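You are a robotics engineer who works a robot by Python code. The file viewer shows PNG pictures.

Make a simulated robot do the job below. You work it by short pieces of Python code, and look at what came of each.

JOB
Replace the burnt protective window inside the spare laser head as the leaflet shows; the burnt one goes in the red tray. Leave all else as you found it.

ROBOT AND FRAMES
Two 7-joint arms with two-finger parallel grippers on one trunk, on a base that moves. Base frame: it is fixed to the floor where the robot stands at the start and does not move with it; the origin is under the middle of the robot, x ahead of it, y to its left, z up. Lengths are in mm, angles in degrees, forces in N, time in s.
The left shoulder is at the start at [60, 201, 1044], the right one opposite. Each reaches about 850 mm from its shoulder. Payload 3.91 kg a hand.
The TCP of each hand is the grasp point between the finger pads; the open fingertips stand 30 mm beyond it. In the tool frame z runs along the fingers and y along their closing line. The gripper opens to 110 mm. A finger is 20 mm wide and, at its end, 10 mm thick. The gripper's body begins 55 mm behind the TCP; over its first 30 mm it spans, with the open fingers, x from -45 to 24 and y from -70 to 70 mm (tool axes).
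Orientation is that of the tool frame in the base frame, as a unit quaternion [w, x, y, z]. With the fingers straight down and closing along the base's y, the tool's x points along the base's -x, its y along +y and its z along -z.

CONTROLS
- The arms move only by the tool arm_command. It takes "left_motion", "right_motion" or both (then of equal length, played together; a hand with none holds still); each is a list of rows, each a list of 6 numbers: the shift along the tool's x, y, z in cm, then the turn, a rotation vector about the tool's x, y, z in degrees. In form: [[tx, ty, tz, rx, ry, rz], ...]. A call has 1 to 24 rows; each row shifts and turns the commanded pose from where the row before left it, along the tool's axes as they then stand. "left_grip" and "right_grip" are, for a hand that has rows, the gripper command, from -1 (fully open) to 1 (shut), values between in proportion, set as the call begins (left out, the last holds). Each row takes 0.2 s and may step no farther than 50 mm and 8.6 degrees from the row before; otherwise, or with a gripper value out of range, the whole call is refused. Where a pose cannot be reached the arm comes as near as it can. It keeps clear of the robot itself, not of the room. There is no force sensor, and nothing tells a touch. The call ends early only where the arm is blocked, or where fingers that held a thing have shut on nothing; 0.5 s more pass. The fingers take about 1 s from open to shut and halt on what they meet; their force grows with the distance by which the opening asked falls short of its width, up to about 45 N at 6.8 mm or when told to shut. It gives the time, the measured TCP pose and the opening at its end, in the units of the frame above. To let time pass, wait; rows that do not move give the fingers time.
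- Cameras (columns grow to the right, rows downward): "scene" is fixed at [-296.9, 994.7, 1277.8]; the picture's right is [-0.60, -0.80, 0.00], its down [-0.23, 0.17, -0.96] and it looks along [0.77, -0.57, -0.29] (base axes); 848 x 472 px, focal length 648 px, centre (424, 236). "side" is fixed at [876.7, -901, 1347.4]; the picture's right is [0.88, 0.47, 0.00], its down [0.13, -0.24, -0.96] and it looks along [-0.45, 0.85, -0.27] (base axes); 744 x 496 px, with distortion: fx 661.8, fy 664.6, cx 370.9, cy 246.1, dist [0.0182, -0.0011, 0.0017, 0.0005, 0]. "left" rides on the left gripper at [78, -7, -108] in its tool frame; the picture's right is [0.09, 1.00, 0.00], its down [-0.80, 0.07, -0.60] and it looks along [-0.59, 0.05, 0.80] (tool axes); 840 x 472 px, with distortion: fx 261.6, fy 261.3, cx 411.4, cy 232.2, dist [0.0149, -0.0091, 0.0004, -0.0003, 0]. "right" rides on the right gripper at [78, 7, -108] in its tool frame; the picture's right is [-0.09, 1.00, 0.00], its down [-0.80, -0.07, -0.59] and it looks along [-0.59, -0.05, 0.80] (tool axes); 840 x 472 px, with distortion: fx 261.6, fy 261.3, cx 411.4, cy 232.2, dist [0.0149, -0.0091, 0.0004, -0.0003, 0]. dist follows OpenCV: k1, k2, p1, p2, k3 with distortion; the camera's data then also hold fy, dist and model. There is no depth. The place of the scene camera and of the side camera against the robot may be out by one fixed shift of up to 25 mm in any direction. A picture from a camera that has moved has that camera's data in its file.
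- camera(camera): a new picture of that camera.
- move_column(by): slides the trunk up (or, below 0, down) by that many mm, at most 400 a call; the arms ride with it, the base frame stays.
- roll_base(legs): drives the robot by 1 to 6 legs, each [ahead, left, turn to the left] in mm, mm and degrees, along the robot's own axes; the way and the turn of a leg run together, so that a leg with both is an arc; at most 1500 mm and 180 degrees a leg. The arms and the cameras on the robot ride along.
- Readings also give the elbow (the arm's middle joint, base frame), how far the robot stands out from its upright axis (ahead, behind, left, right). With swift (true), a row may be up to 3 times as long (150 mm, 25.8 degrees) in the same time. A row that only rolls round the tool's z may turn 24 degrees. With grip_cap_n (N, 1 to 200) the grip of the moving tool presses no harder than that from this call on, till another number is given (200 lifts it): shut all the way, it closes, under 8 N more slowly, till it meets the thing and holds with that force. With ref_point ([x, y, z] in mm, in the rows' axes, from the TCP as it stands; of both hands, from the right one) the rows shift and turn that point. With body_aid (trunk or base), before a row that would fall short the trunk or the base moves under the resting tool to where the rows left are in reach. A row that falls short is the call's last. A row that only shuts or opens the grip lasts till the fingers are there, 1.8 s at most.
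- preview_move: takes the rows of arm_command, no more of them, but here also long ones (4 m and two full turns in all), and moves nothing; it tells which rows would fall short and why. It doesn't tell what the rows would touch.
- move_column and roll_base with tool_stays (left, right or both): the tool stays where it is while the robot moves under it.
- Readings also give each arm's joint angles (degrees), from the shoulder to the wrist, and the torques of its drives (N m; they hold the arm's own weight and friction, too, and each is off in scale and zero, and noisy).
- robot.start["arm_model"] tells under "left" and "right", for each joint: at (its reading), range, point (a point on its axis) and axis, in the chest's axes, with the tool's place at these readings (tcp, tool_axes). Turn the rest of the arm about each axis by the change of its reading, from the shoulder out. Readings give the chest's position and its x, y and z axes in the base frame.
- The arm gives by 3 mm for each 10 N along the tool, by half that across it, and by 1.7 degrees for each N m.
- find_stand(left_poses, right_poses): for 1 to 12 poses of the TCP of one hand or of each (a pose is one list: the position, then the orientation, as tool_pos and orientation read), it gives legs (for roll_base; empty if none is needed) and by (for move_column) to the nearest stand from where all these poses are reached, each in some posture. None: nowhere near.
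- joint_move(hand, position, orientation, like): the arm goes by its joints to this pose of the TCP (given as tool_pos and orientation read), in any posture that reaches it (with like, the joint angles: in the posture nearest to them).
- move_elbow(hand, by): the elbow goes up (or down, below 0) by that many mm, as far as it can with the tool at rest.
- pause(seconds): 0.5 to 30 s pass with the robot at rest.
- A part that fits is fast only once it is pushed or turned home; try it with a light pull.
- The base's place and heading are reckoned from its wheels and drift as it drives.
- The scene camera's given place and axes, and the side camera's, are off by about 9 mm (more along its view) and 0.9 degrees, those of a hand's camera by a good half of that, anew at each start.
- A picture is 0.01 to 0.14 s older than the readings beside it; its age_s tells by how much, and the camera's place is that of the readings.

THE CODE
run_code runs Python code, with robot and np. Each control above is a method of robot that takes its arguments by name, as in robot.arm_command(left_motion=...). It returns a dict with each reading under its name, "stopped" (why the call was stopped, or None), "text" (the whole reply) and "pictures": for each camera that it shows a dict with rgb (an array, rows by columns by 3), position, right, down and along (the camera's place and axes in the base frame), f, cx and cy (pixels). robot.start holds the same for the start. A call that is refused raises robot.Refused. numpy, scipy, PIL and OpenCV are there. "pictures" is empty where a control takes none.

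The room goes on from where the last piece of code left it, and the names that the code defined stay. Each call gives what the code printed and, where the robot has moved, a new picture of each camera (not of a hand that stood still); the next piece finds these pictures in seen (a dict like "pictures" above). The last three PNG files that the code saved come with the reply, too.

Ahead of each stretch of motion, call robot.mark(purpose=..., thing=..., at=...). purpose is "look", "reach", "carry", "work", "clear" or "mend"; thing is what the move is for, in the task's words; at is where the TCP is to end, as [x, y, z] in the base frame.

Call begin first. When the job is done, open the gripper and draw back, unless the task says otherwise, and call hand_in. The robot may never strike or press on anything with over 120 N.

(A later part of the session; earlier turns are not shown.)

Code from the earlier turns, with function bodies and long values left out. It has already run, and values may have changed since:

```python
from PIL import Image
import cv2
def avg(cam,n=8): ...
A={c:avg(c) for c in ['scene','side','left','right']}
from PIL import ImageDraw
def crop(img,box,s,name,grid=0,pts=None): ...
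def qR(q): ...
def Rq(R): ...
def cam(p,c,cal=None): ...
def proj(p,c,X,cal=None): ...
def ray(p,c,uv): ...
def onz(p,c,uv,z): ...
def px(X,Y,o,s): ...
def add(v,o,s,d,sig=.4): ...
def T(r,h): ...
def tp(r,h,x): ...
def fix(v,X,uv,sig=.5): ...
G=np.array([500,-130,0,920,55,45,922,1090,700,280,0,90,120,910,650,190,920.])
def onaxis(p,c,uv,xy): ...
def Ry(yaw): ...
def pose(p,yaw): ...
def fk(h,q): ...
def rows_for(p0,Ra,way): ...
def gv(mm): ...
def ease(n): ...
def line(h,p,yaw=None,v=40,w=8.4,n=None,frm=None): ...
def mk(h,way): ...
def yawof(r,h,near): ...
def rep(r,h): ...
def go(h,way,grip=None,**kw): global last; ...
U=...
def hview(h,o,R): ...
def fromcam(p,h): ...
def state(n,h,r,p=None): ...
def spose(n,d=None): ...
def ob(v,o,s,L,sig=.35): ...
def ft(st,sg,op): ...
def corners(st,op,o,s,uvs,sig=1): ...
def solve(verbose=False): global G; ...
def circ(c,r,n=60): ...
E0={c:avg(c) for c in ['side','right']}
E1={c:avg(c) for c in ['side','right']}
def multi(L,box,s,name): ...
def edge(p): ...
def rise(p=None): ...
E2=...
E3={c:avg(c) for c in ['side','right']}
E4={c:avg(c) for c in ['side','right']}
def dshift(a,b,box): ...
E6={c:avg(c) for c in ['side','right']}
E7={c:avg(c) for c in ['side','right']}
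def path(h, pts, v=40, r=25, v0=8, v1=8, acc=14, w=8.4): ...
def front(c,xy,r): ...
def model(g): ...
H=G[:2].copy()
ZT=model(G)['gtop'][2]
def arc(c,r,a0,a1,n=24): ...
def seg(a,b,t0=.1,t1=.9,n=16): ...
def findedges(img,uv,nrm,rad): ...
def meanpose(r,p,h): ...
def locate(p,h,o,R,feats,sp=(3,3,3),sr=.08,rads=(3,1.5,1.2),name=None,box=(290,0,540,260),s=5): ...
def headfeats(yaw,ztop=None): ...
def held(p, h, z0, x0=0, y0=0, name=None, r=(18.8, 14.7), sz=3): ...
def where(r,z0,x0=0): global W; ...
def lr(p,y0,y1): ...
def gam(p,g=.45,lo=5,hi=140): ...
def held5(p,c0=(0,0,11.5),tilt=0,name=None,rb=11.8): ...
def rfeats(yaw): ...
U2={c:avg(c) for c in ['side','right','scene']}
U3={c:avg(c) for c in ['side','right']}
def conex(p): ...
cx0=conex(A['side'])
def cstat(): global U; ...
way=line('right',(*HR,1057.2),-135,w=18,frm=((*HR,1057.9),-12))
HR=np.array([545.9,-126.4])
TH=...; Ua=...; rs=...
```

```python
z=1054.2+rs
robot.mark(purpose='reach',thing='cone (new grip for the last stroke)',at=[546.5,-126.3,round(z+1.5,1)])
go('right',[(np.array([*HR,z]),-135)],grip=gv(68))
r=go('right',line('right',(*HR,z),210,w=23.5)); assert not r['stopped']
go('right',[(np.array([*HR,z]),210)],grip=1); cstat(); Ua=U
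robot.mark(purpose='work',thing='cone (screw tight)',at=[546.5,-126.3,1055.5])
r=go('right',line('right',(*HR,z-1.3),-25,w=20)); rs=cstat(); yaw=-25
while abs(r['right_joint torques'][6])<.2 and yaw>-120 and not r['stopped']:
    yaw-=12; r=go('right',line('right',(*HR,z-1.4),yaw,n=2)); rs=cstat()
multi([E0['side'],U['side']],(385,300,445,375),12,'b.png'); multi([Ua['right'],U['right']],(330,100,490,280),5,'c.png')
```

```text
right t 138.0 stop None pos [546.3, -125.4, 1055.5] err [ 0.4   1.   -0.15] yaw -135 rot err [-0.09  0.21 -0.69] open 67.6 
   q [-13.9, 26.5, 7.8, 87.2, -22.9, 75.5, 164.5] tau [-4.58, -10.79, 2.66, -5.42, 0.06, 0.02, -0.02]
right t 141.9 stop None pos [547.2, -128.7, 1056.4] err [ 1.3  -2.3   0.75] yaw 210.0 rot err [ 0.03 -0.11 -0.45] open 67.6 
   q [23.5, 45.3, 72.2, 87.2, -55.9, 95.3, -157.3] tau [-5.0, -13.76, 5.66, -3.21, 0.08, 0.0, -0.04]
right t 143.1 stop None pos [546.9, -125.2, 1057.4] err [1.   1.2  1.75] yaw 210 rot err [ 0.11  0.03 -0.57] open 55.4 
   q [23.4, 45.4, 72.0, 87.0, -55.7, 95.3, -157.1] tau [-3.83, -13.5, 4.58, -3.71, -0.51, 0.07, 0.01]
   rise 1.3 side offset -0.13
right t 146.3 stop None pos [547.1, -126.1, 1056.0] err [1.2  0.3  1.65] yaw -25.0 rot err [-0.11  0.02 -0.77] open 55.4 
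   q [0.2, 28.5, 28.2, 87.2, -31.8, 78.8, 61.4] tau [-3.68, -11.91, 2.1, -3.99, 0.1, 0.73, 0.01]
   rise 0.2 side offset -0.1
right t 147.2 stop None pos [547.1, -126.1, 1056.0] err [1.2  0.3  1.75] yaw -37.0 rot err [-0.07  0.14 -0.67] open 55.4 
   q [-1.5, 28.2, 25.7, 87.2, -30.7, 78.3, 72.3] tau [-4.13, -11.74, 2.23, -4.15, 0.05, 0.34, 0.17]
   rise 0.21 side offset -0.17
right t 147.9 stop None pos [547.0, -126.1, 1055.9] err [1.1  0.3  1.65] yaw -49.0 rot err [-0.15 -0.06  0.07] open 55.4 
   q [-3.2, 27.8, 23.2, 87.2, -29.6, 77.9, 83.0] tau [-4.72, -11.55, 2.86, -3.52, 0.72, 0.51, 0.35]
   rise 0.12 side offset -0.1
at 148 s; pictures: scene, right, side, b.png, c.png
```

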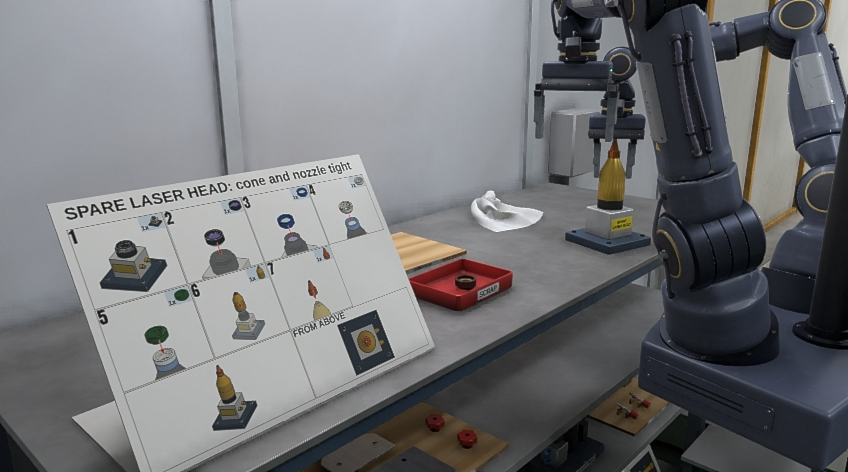

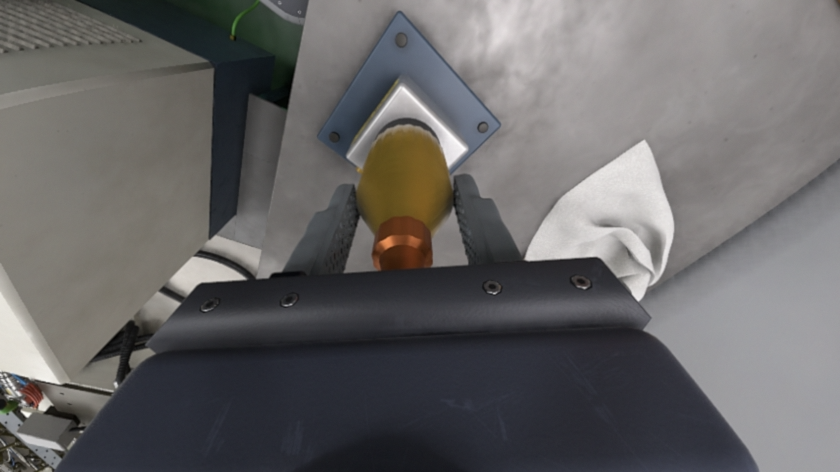

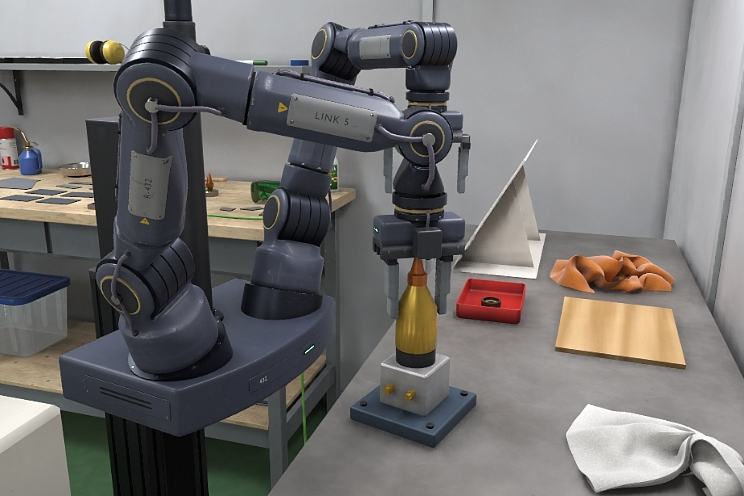

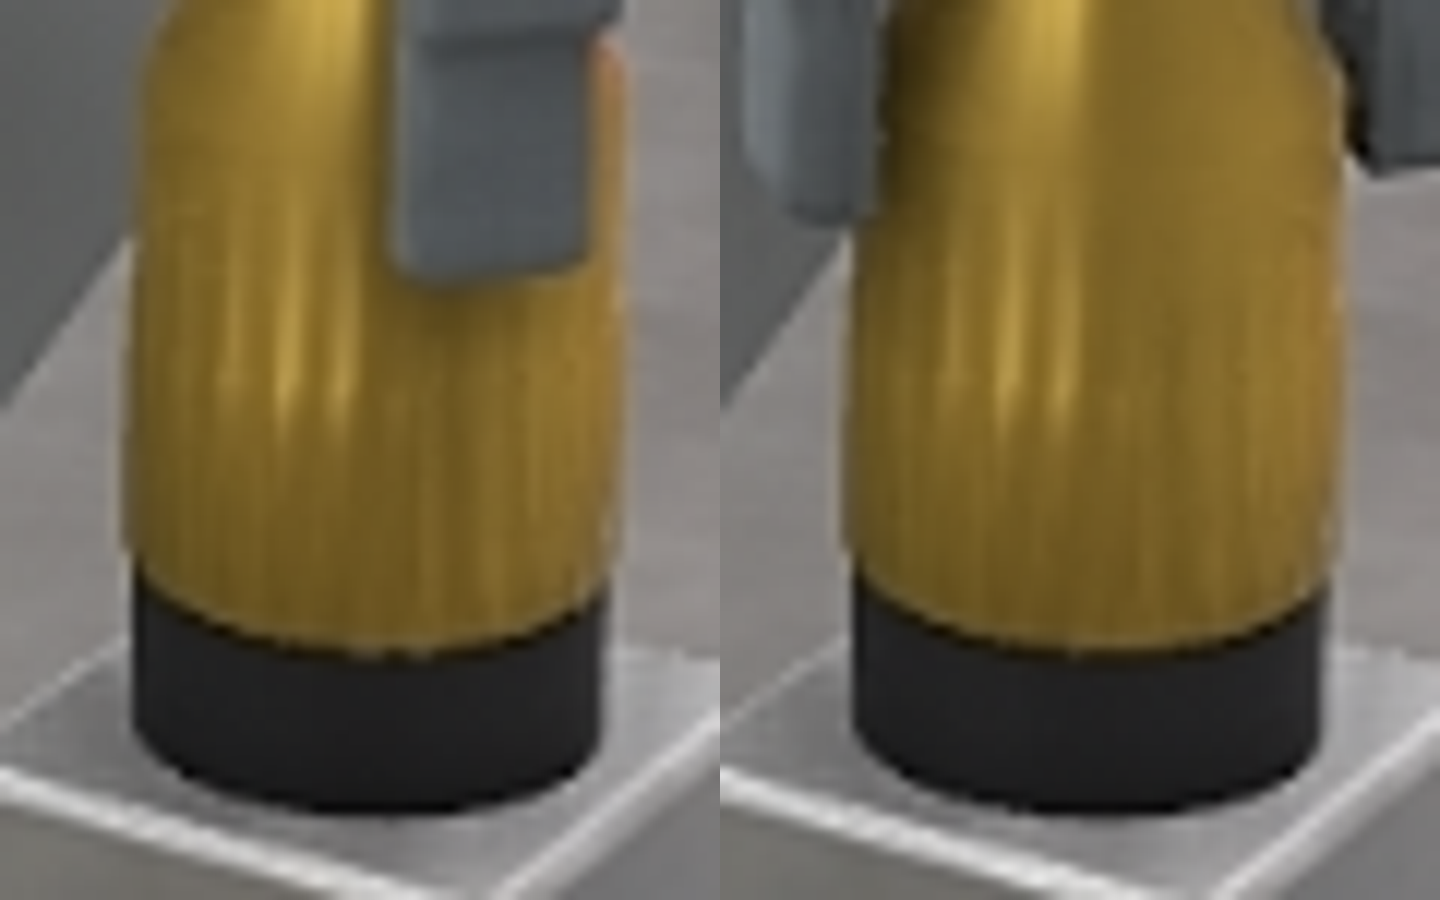

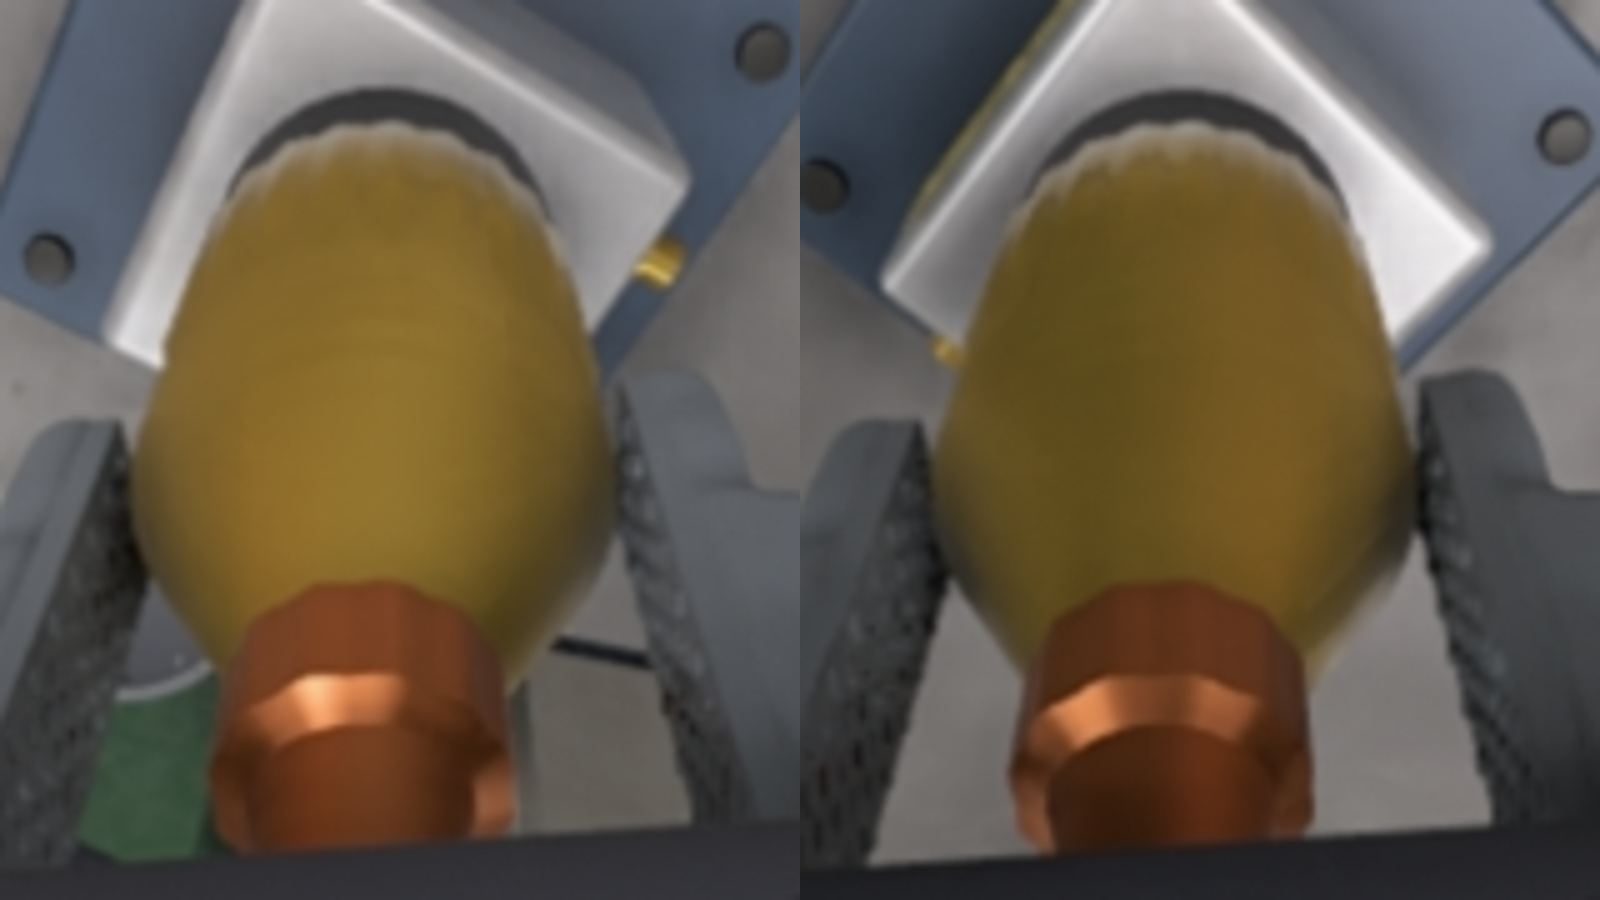

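```python
for i in range(6):
    yaw-=5; r=go('right',line('right',(*HR,z-1.4),yaw,n=2)); rs=cstat()
    if abs(r['right_joint torques'][6])>.9 or r['stopped']: break
multi([E0['side'],U['side']],(385,300,445,375),12,'b.png'); multi([Ua['right'],U['right']],(330,100,490,280),5,'c.png')
```

```text
right t 148.6 stop None pos [547.0, -126.1, 1055.9] err [1.1  0.3  1.65] yaw -54.0 rot err [-0.1   0.05 -0.  ] open 55.4 
   q [-4.0, 27.7, 22.1, 87.2, -29.1, 77.7, 87.6] tau [-4.36, -11.18, 2.23, -4.33, 0.46, 0.36, 0.37]
   rise 0.06 side offset -0.25
right t 149.3 stop None pos [547.0, -126.2, 1055.9] err [1.1  0.2  1.65] yaw -59.0 rot err [-0.26  0.01  0.18] open 55.4 
   q [-4.6, 27.6, 21.1, 87.1, -28.7, 77.5, 92.1] tau [-4.16, -11.67, 2.3, -4.22, 0.39, 0.26, 0.43]
   rise 0.05 side offset -0.17
right t 149.9 stop None pos [547.9, -125.7, 1054.9] err [2.   0.7  0.65] yaw -64.0 rot err [0.   0.   0.97] open 55.6 
   q [-5.2, 27.4, 20.2, 87.3, -28.2, 77.2, 95.9] tau [-2.91, -11.98, 1.1, -3.63, 0.14, 0.71, 0.77]
   rise 0.03 side offset -0.15
right t 150.6 stop None pos [547.8, -125.5, 1054.7] err [1.9  0.9  0.45] yaw -69.0 rot err [0.32 0.06 0.76] open 55.2 
   q [-5.8, 27.1, 19.2, 87.5, -27.5, 76.7, 100.8] tau [-3.31, -11.85, 1.33, -3.35, 0.19, 0.68, 0.55]
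   rise 0.04 side offset -0.16
right t 151.4 stop None pos [548.2, -126.1, 1054.5] err [2.3  0.3  0.25] yaw -74.0 rot err [ 0.25 -0.05 -0.22] open 53.9 
   q [-6.7, 27.0, 17.9, 87.4, -27.1, 76.5, 106.3] tau [-3.71, -10.97, 1.73, -3.69, 0.0, 0.77, 0.16]
   rise 0.01 side offset -0.17
right t 152.0 stop None pos [545.4, -126.4, 1054.8] err [-0.5   0.    0.55] yaw -79.0 rot err [ 0.25 -0.06  1.59] open 53.8 
   q [-7.1, 26.8, 17.2, 87.6, -26.7, 76.3, 109.1] tau [-3.06, -12.29, 1.49, -4.69, 0.55, 0.76, 1.21]
   rise -0.04 side offset -0.44
at 152 s; pictures: scene, right, side, b.png, c.png
```

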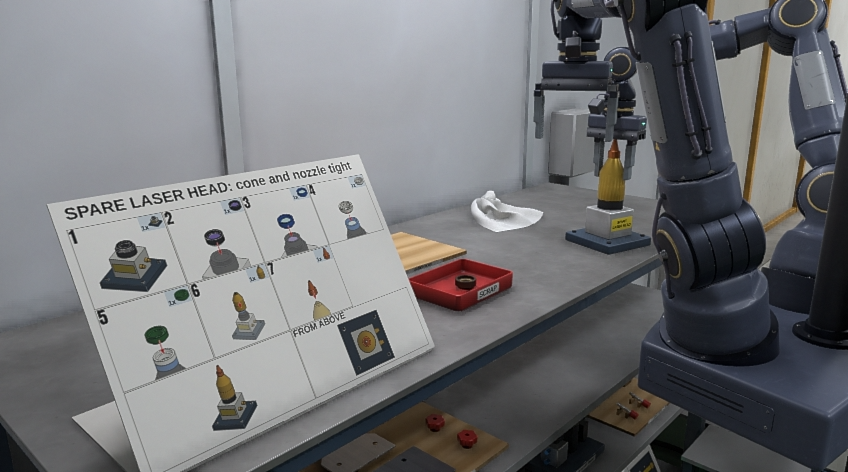

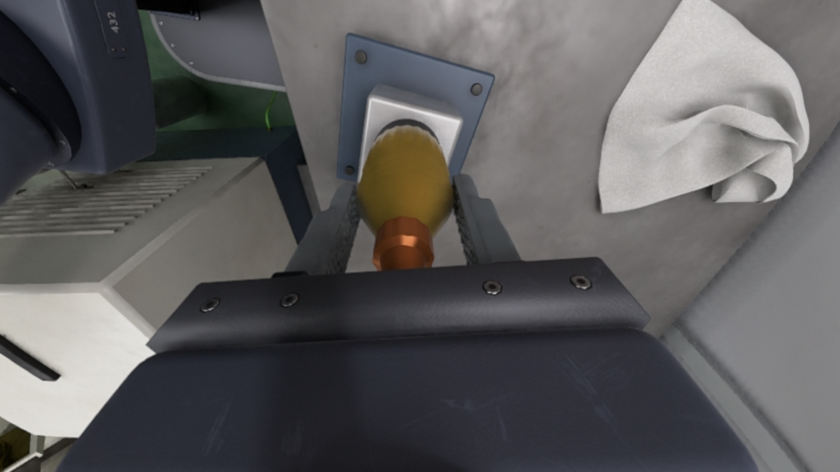

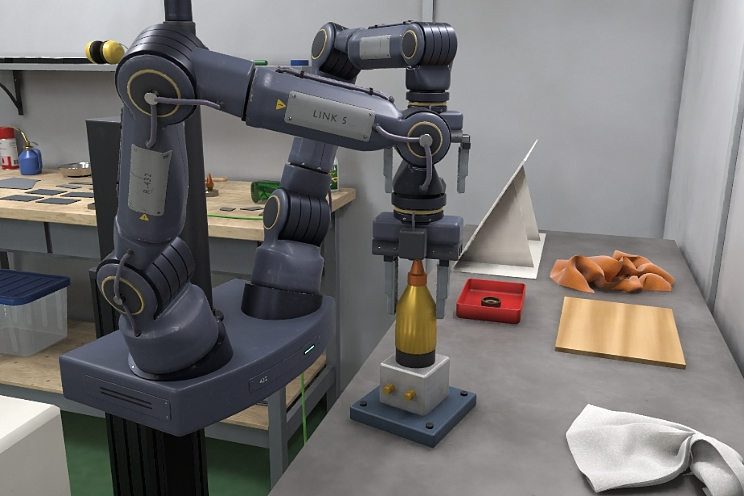

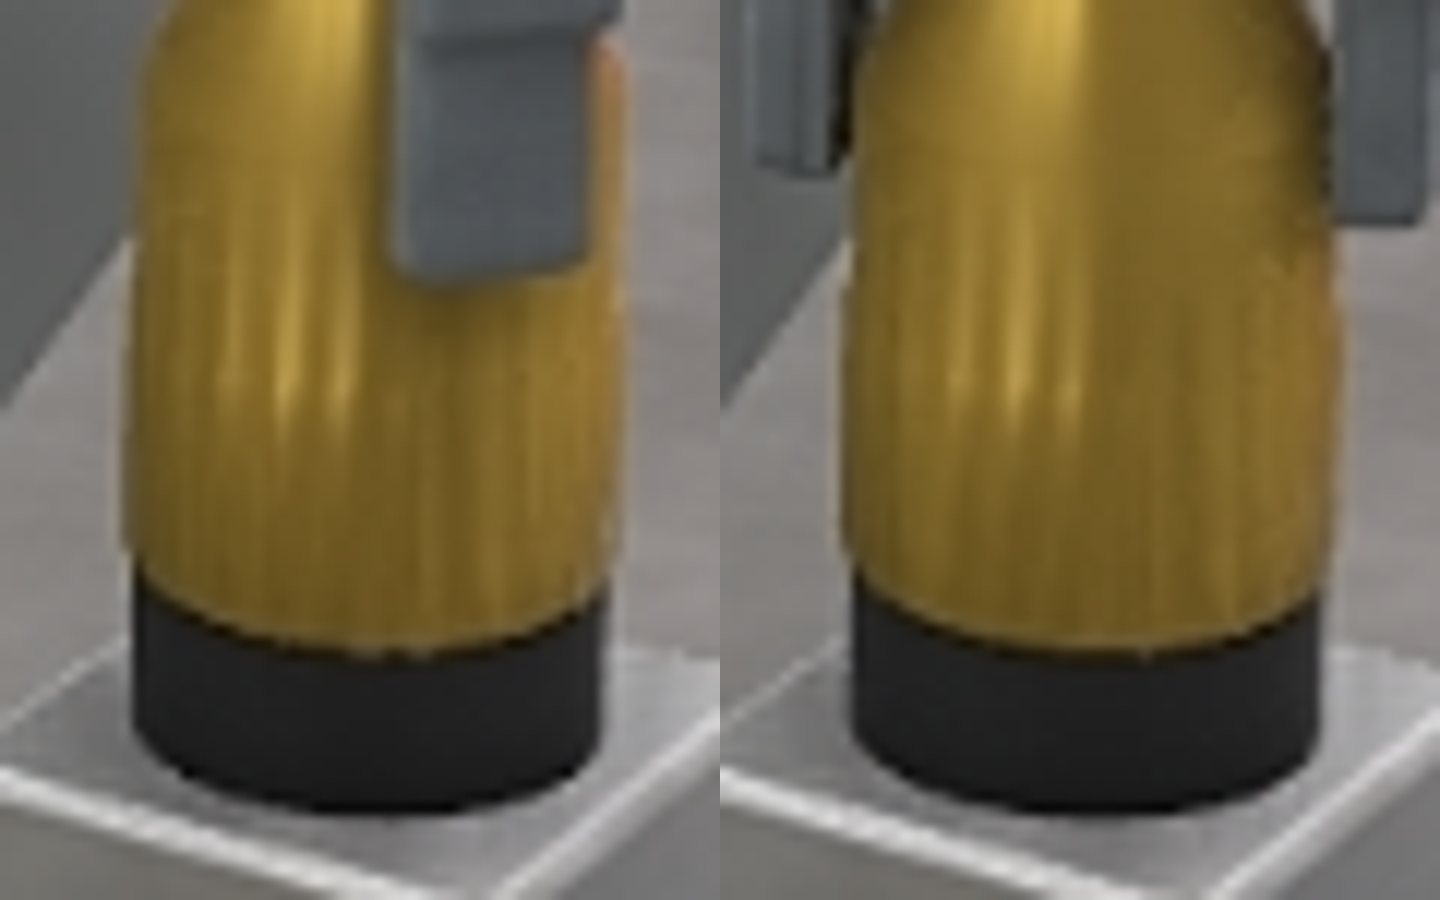

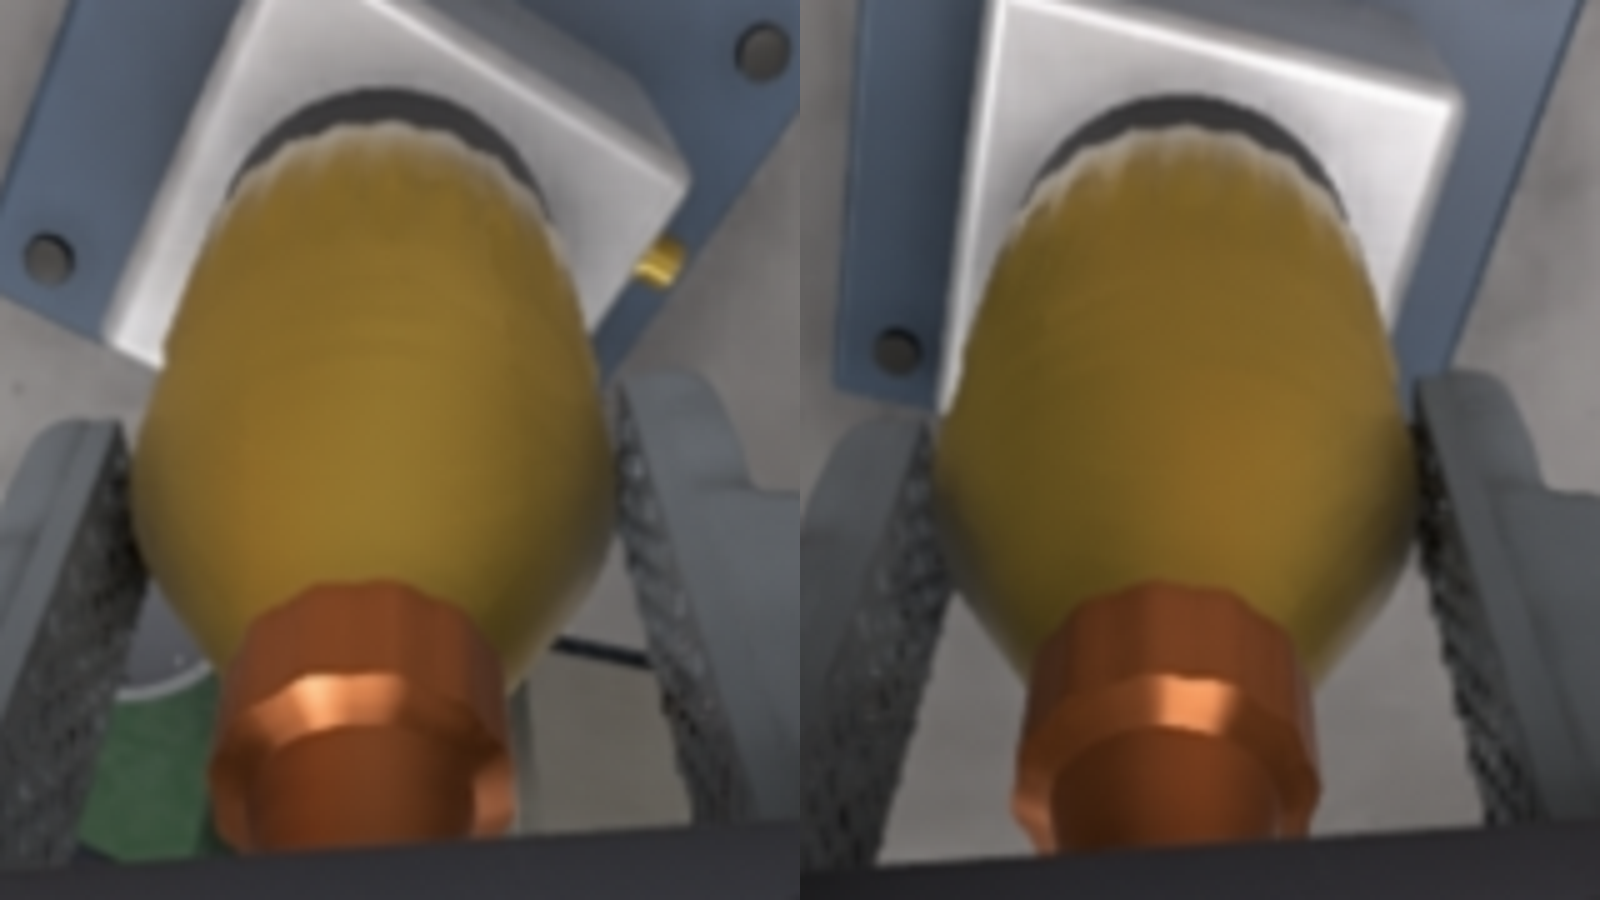

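```python
Uf={c:avg(c,16) for c in ['side','right']}
def unwrap(p,z0,z1,rad,c=(0,0)):
    a=np.radians(np.arange(-100,100,.25)); zs=np.arange(z0,z1,-.15)
    X=np.array([[c[0]+rad*np.cos(t),c[1]+rad*np.sin(t),zz] for zz in zs for t in a])
    uv=proj(hview('right',np.zeros(3),np.eye(3)),'right',X).reshape(len(zs),len(a),2).astype(np.float32)
    return cv2.remap(p['rgb'],uv[...,0],uv[...,1],cv2.INTER_CUBIC)
im=np.vstack([unwrap(p['right'],-8,-34,13) for p in (E0,E3,E6,Ua,Uf)]); im=Image.fromarray(im).resize((1600,im.shape[0]*3//2)); d=ImageDraw.Draw(im)
for t in range(-90,91,15): d.line([((t+100)*8,0),((t+100)*8,12)],fill=(0,0,255)); d.text(((t+100)*8+2,10),str(t),fill=(0,0,255))
im.save('a.png')
multi([E0['right'],Ua['right'],Uf['right']],(368,205,440,272),7,'b.png')
```

```text
at 152 s; pictures: a.png, b.png
```

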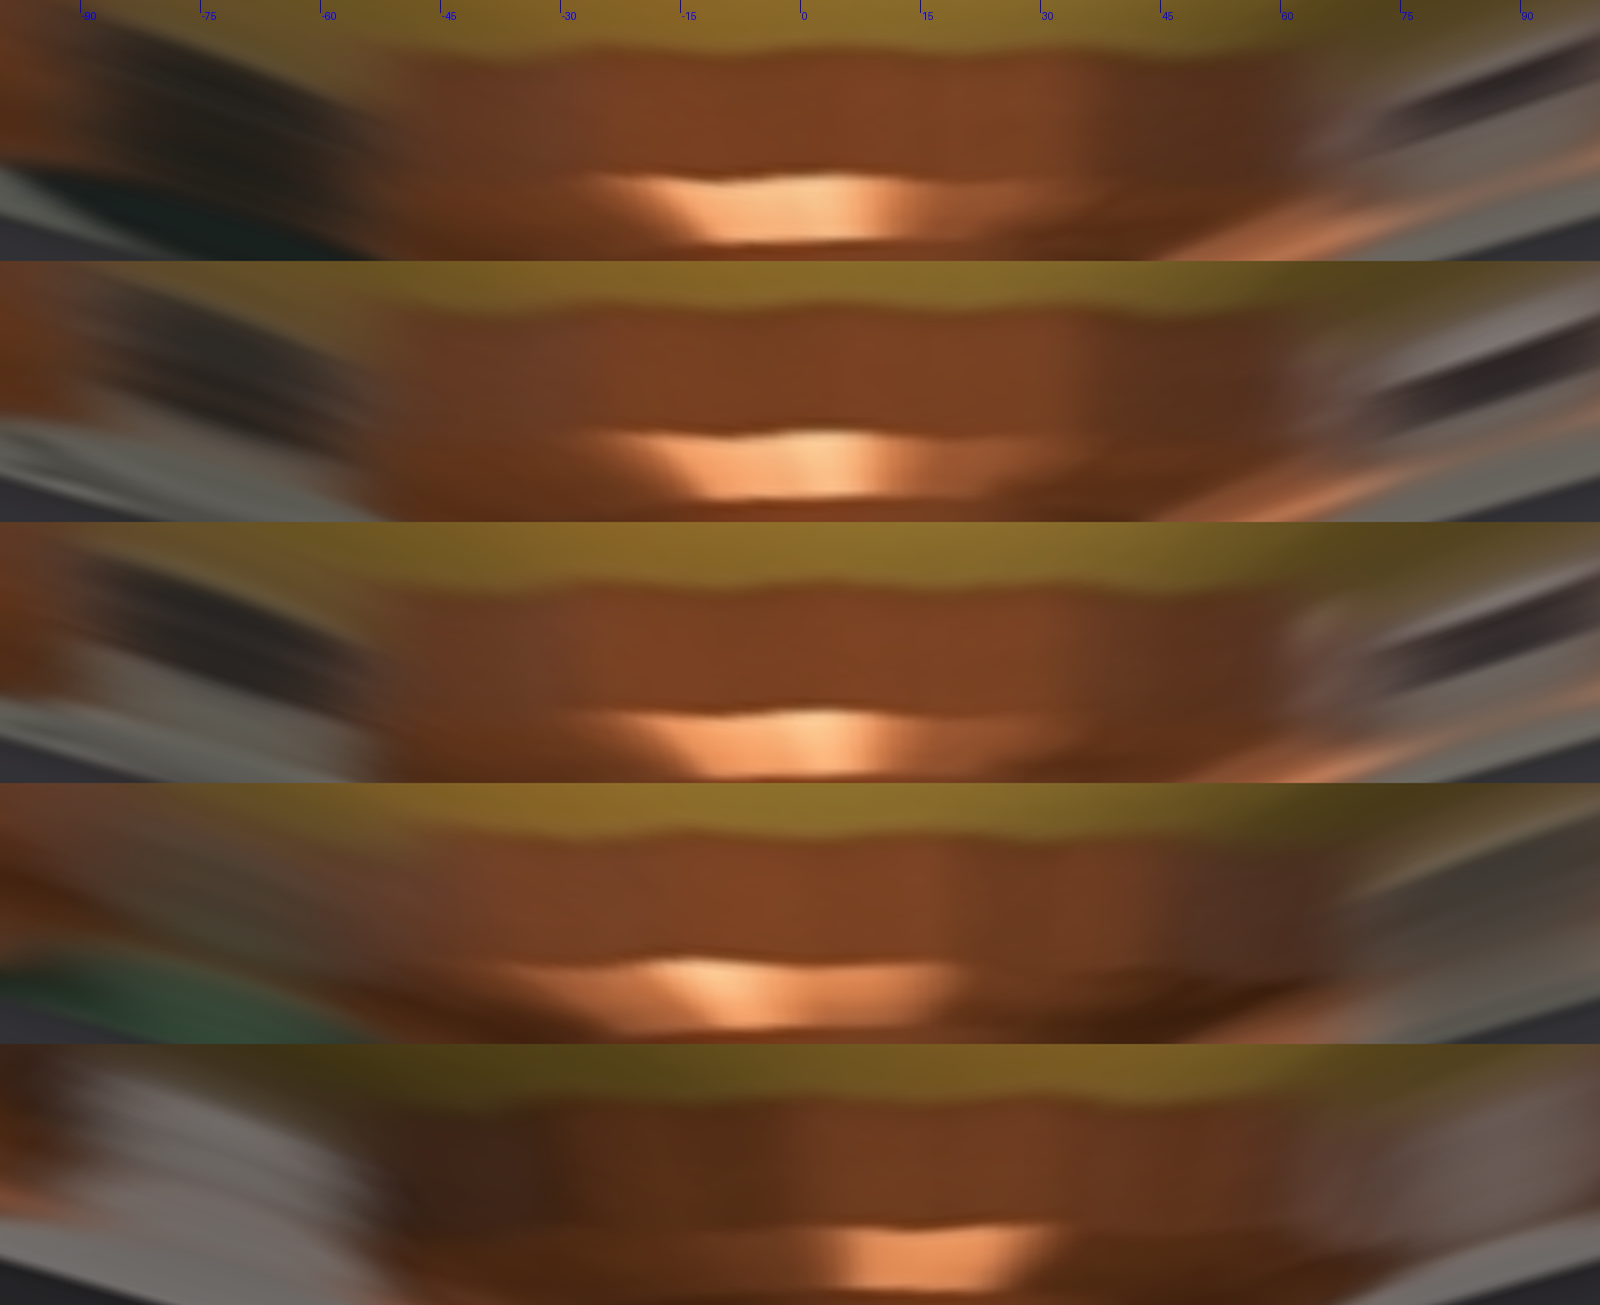

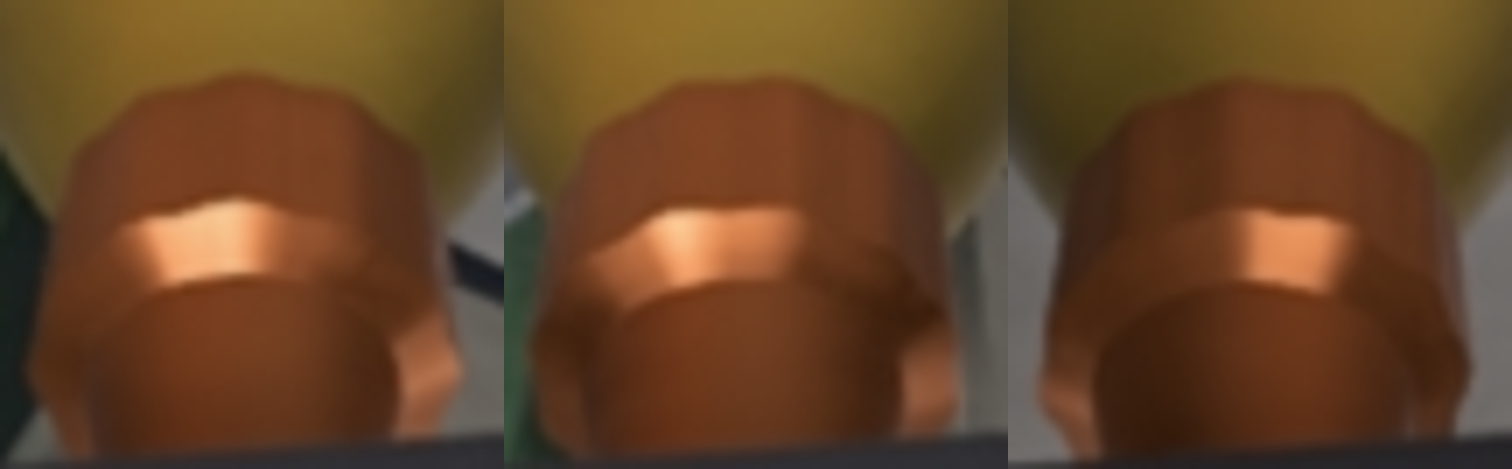

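```python
robot.mark(purpose='clear',thing='cone',at=[546.5,-126.3,1055])
go('right',[(np.array([*HR,z-1.0]),-77)],grip=gv(64))
robot.mark(purpose='reach',thing='nozzle',at=[546.3,-126.3,1100.5])
S20=go('right',line('right',(*HR,1099.6),-63,v=18)); cstat()
def rfeats2(yaw):
    M=model(G); a=yaw+180
    return [arc([*H,ZT-74.1],26.3,a-40,a+40,30)]+[arc(M[b],5.0,0,345,16) for b in ('b00','b01','b11')]+[seg(M['p00'],M['p10'],.04,.25,10),seg(M['p11'],M['p10'],.04,.25,10)]
o,R,rms=locate(U['right'],'right',*meanpose(S20,U['right'],'right'),rfeats2(-63),name='a.png'); print(o,rms,R.T@(np.r_[H,1075]-o))
multi([A['side'],U['side']],(375,235,460,375),8,'b.png')
```

```text
right t 153.1 stop None pos [544.9, -127.9, 1056.3] err [-1.   -1.5   1.65] yaw -77 rot err [ 0.16  0.02 -0.41] open 63.6 
   q [-7.1, 26.7, 17.2, 87.6, -26.6, 76.5, 109.0] tau [-4.85, -11.01, 2.97, -5.38, 0.05, 0.02, 0.02]
right t 154.4 stop None pos [546.9, -126.6, 1100.1] err [ 1.  -0.2  0.5] yaw -63.0 rot err [ 0.32  0.08 -0.76] open 63.6 
   q [-5.9, 25.8, 22.0, 81.5, -27.1, 84.6, 95.5] tau [-4.63, -11.86, 3.07, -5.32, 0.06, 0.02, 0.04]
   rise -0.08 side offset -0.44
[ 547.1  -127.24 1099.98] 0.2137289678560072 [ 1.02 -0.25 24.99]
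at 154 s; pictures: scene, right, side, a.png, b.png
```

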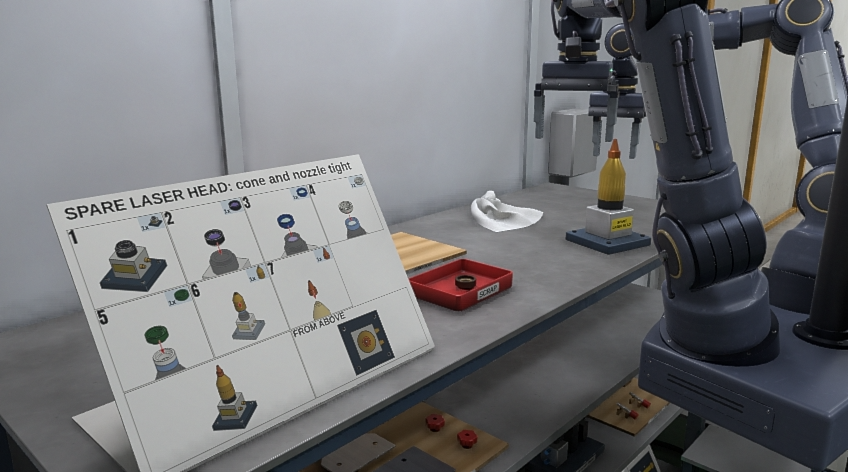

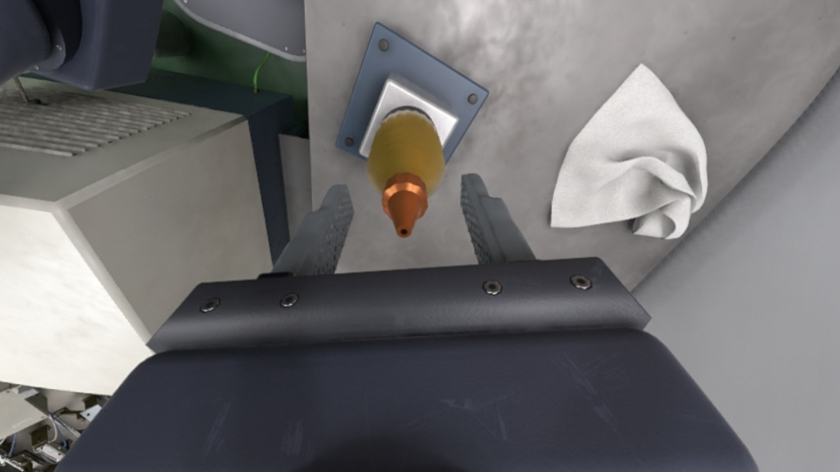

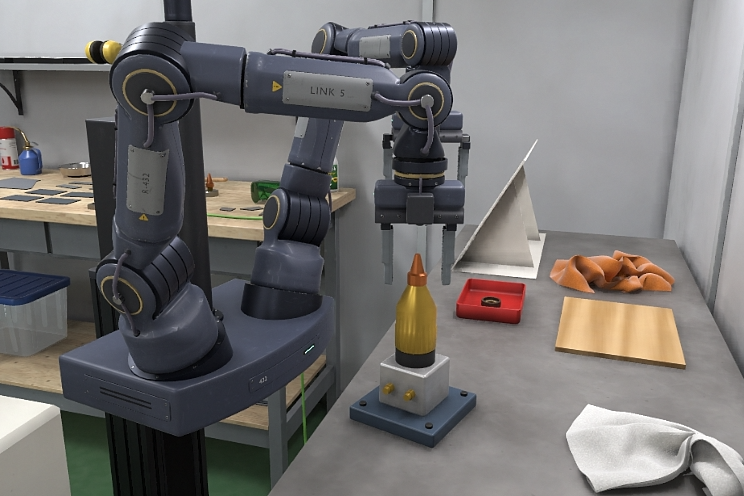

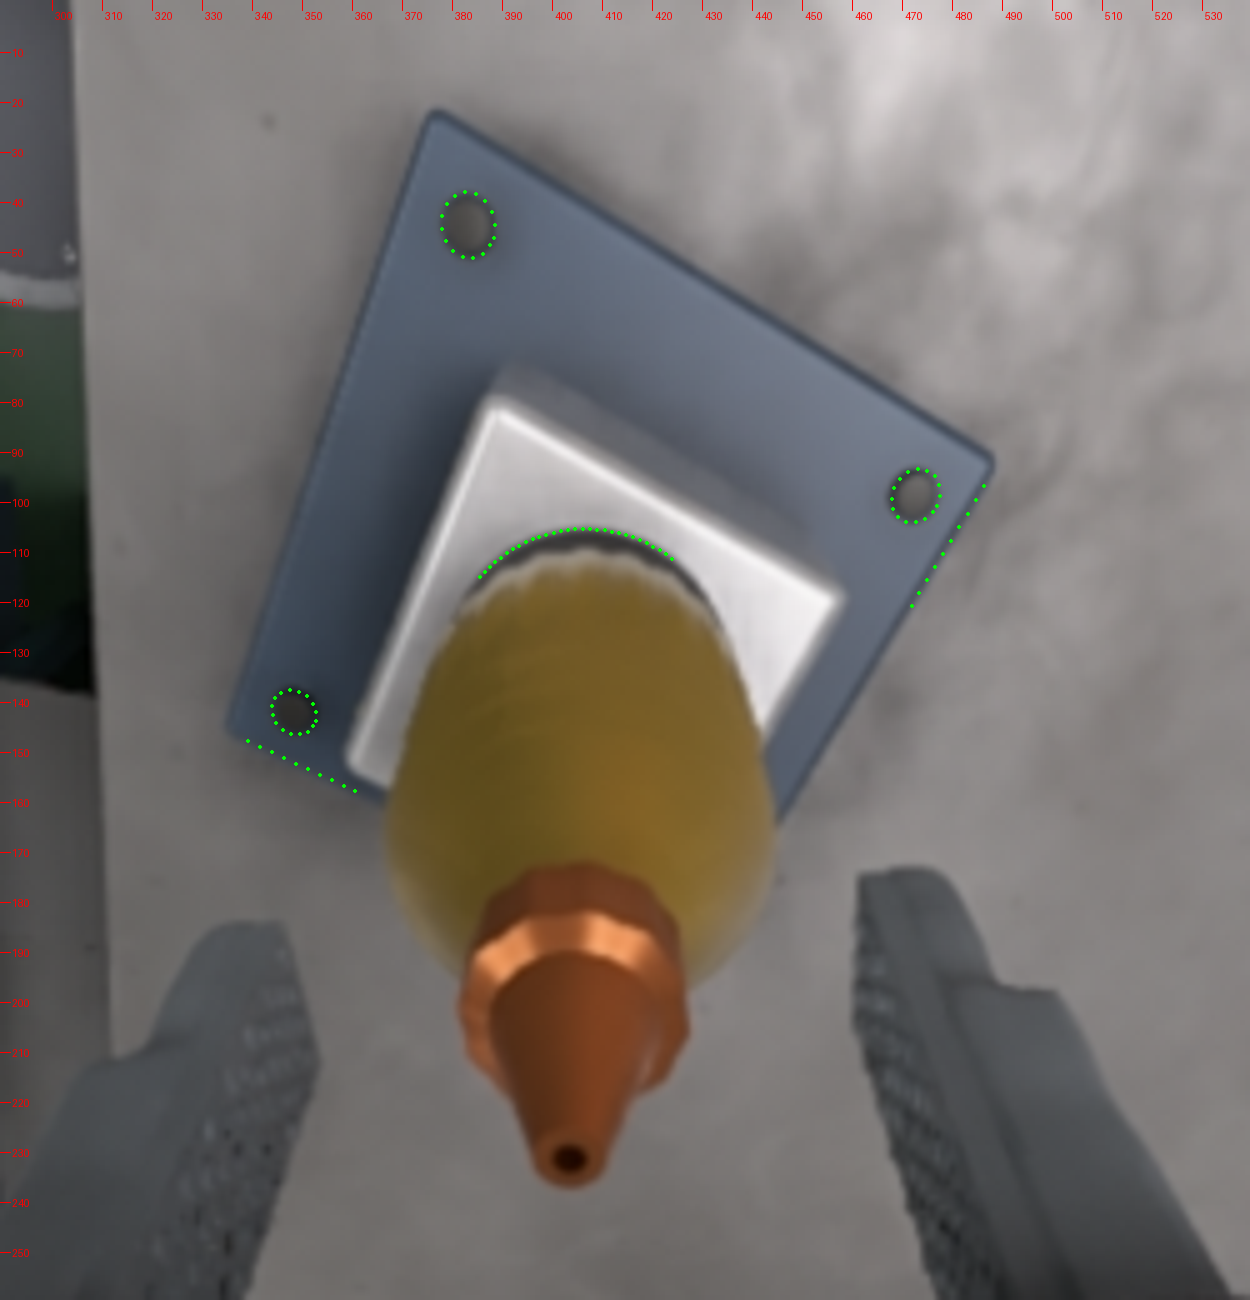

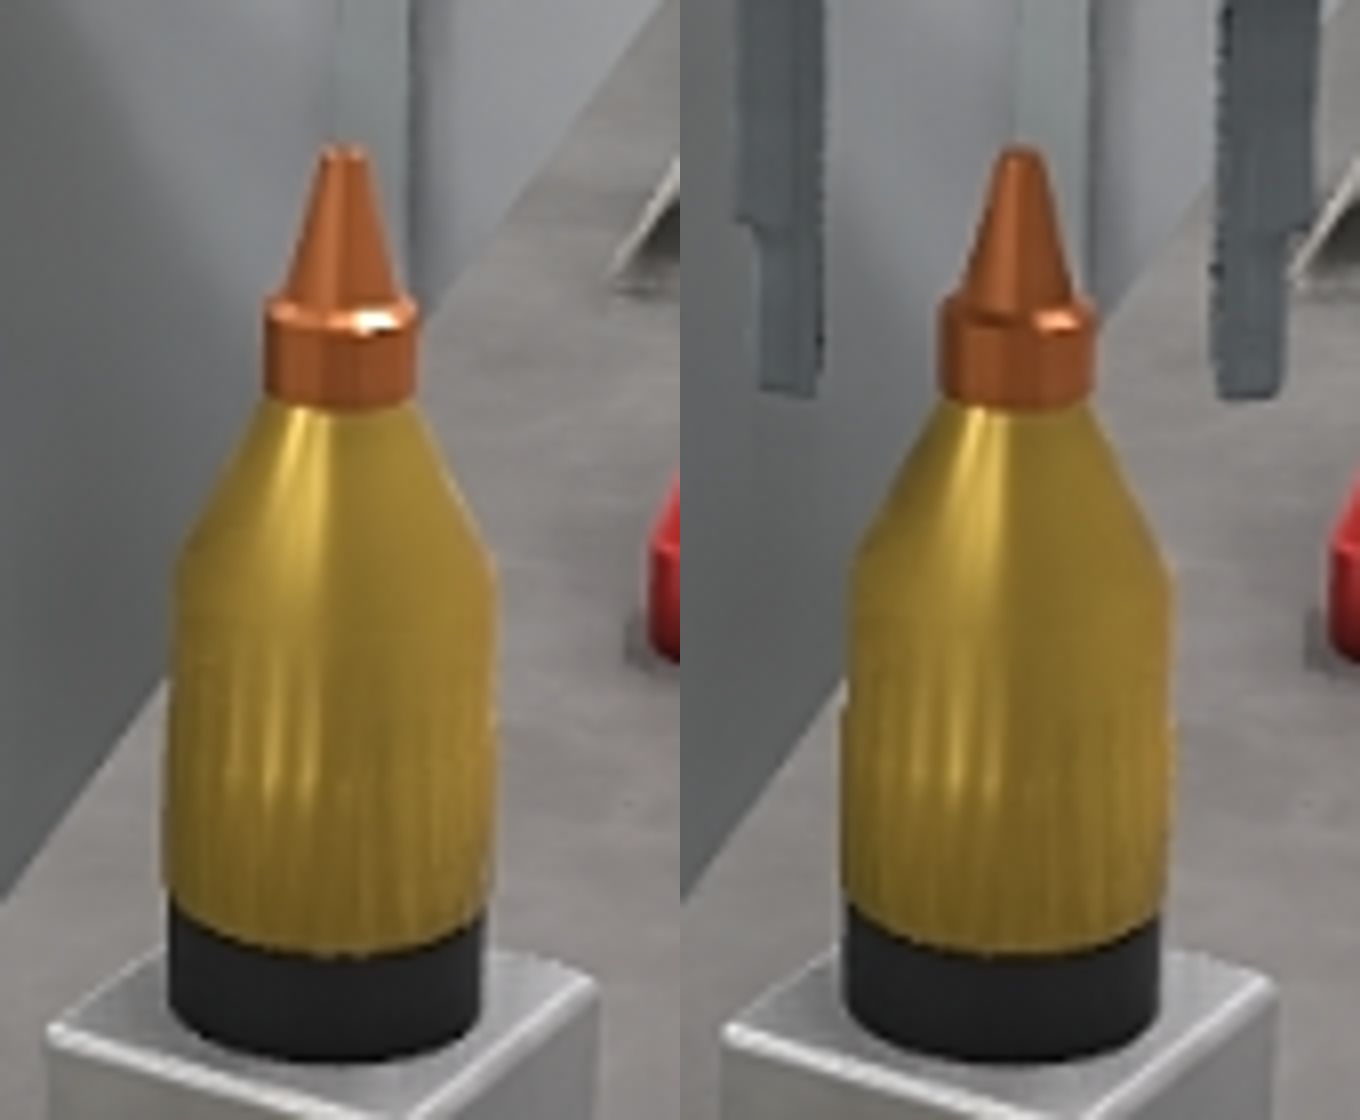

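```python
def bolts(p):
    g=p['rgb'].astype(float); out=[]
    for u,v in ((363,403),(429.5,424.5),(463.5,392)):
        y,x=np.mgrid[int(v)-5:int(v)+7,int(u)-7:int(u)+8]; b=g[y,x,2]; w=np.clip(np.median(b)-b-15,0,None); out.append(onz(p,'side',((w*x).sum()/w.sum(),(w*y).sum()/w.sum()),902)[:2])
    return np.array(out)
def moved(p):
    a,b=bolts(A['side']),bolts(p); ca,cb=(a[0]+a[2])/2,(b[0]+b[2])/2; za=(a-a.mean(0))@[1,1j]; zb=(b-b.mean(0))@[1,1j]
    return cb-ca,np.degrees(np.angle((zb*za.conj()).sum()))
print(moved(Ua['side']),moved(U['side'])); Ub=U
HN=HR+[-.7,.6]
robot.mark(purpose='reach',thing='nozzle',at=[546.3,-126.5,1100.5])
go('right',[(np.array([*HN,1100]),-63)]*2,grip=1,grip_cap_n=30); Uc={c:avg(c) for c in ['right']}
robot.mark(purpose='work',thing='nozzle (check that it is tight)',at=[546.3,-126.5,1100.5])
r=go('right',line('right',(*HN,1100),-66,n=3)); cstat(); print(moved(U['side']))
multi([Ub['right'],Uc['right'],U['right']],(368,160,440,245),7,'b.png')
```

```text
(array([ 0.08, -0.07]), np.float64(0.03286944958138444)) (array([-0.25, -0.48]), np.float64(-0.6644588442318801))
right t 155.3 stop None pos [545.8, -124.2, 1100.4] err [0.6 1.6 0.4] yaw -63 rot err [ 0.06  0.1  -0.76] open 45.9 
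   q [-6.2, 25.6, 21.9, 81.6, -27.2, 84.7, 95.7] tau [-4.13, -11.2, 2.99, -5.37, 0.13, -0.02, -0.04]
right t 156.7 stop None pos [546.4, -125.7, 1101.5] err [1.2 0.1 1.5] yaw -66.0 rot err [ 0.29 -0.19  0.24] open 25.3 
   q [-6.4, 25.5, 21.5, 81.8, -26.9, 84.3, 97.7] tau [-3.77, -11.47, 1.86, -3.82, 0.1, 0.66, 0.18]
   rise -0.07 side offset -0.49
(array([-0.22, -0.48]), np.float64(-0.6574067011526153))
at 157 s; pictures: scene, right, side, b.png
```

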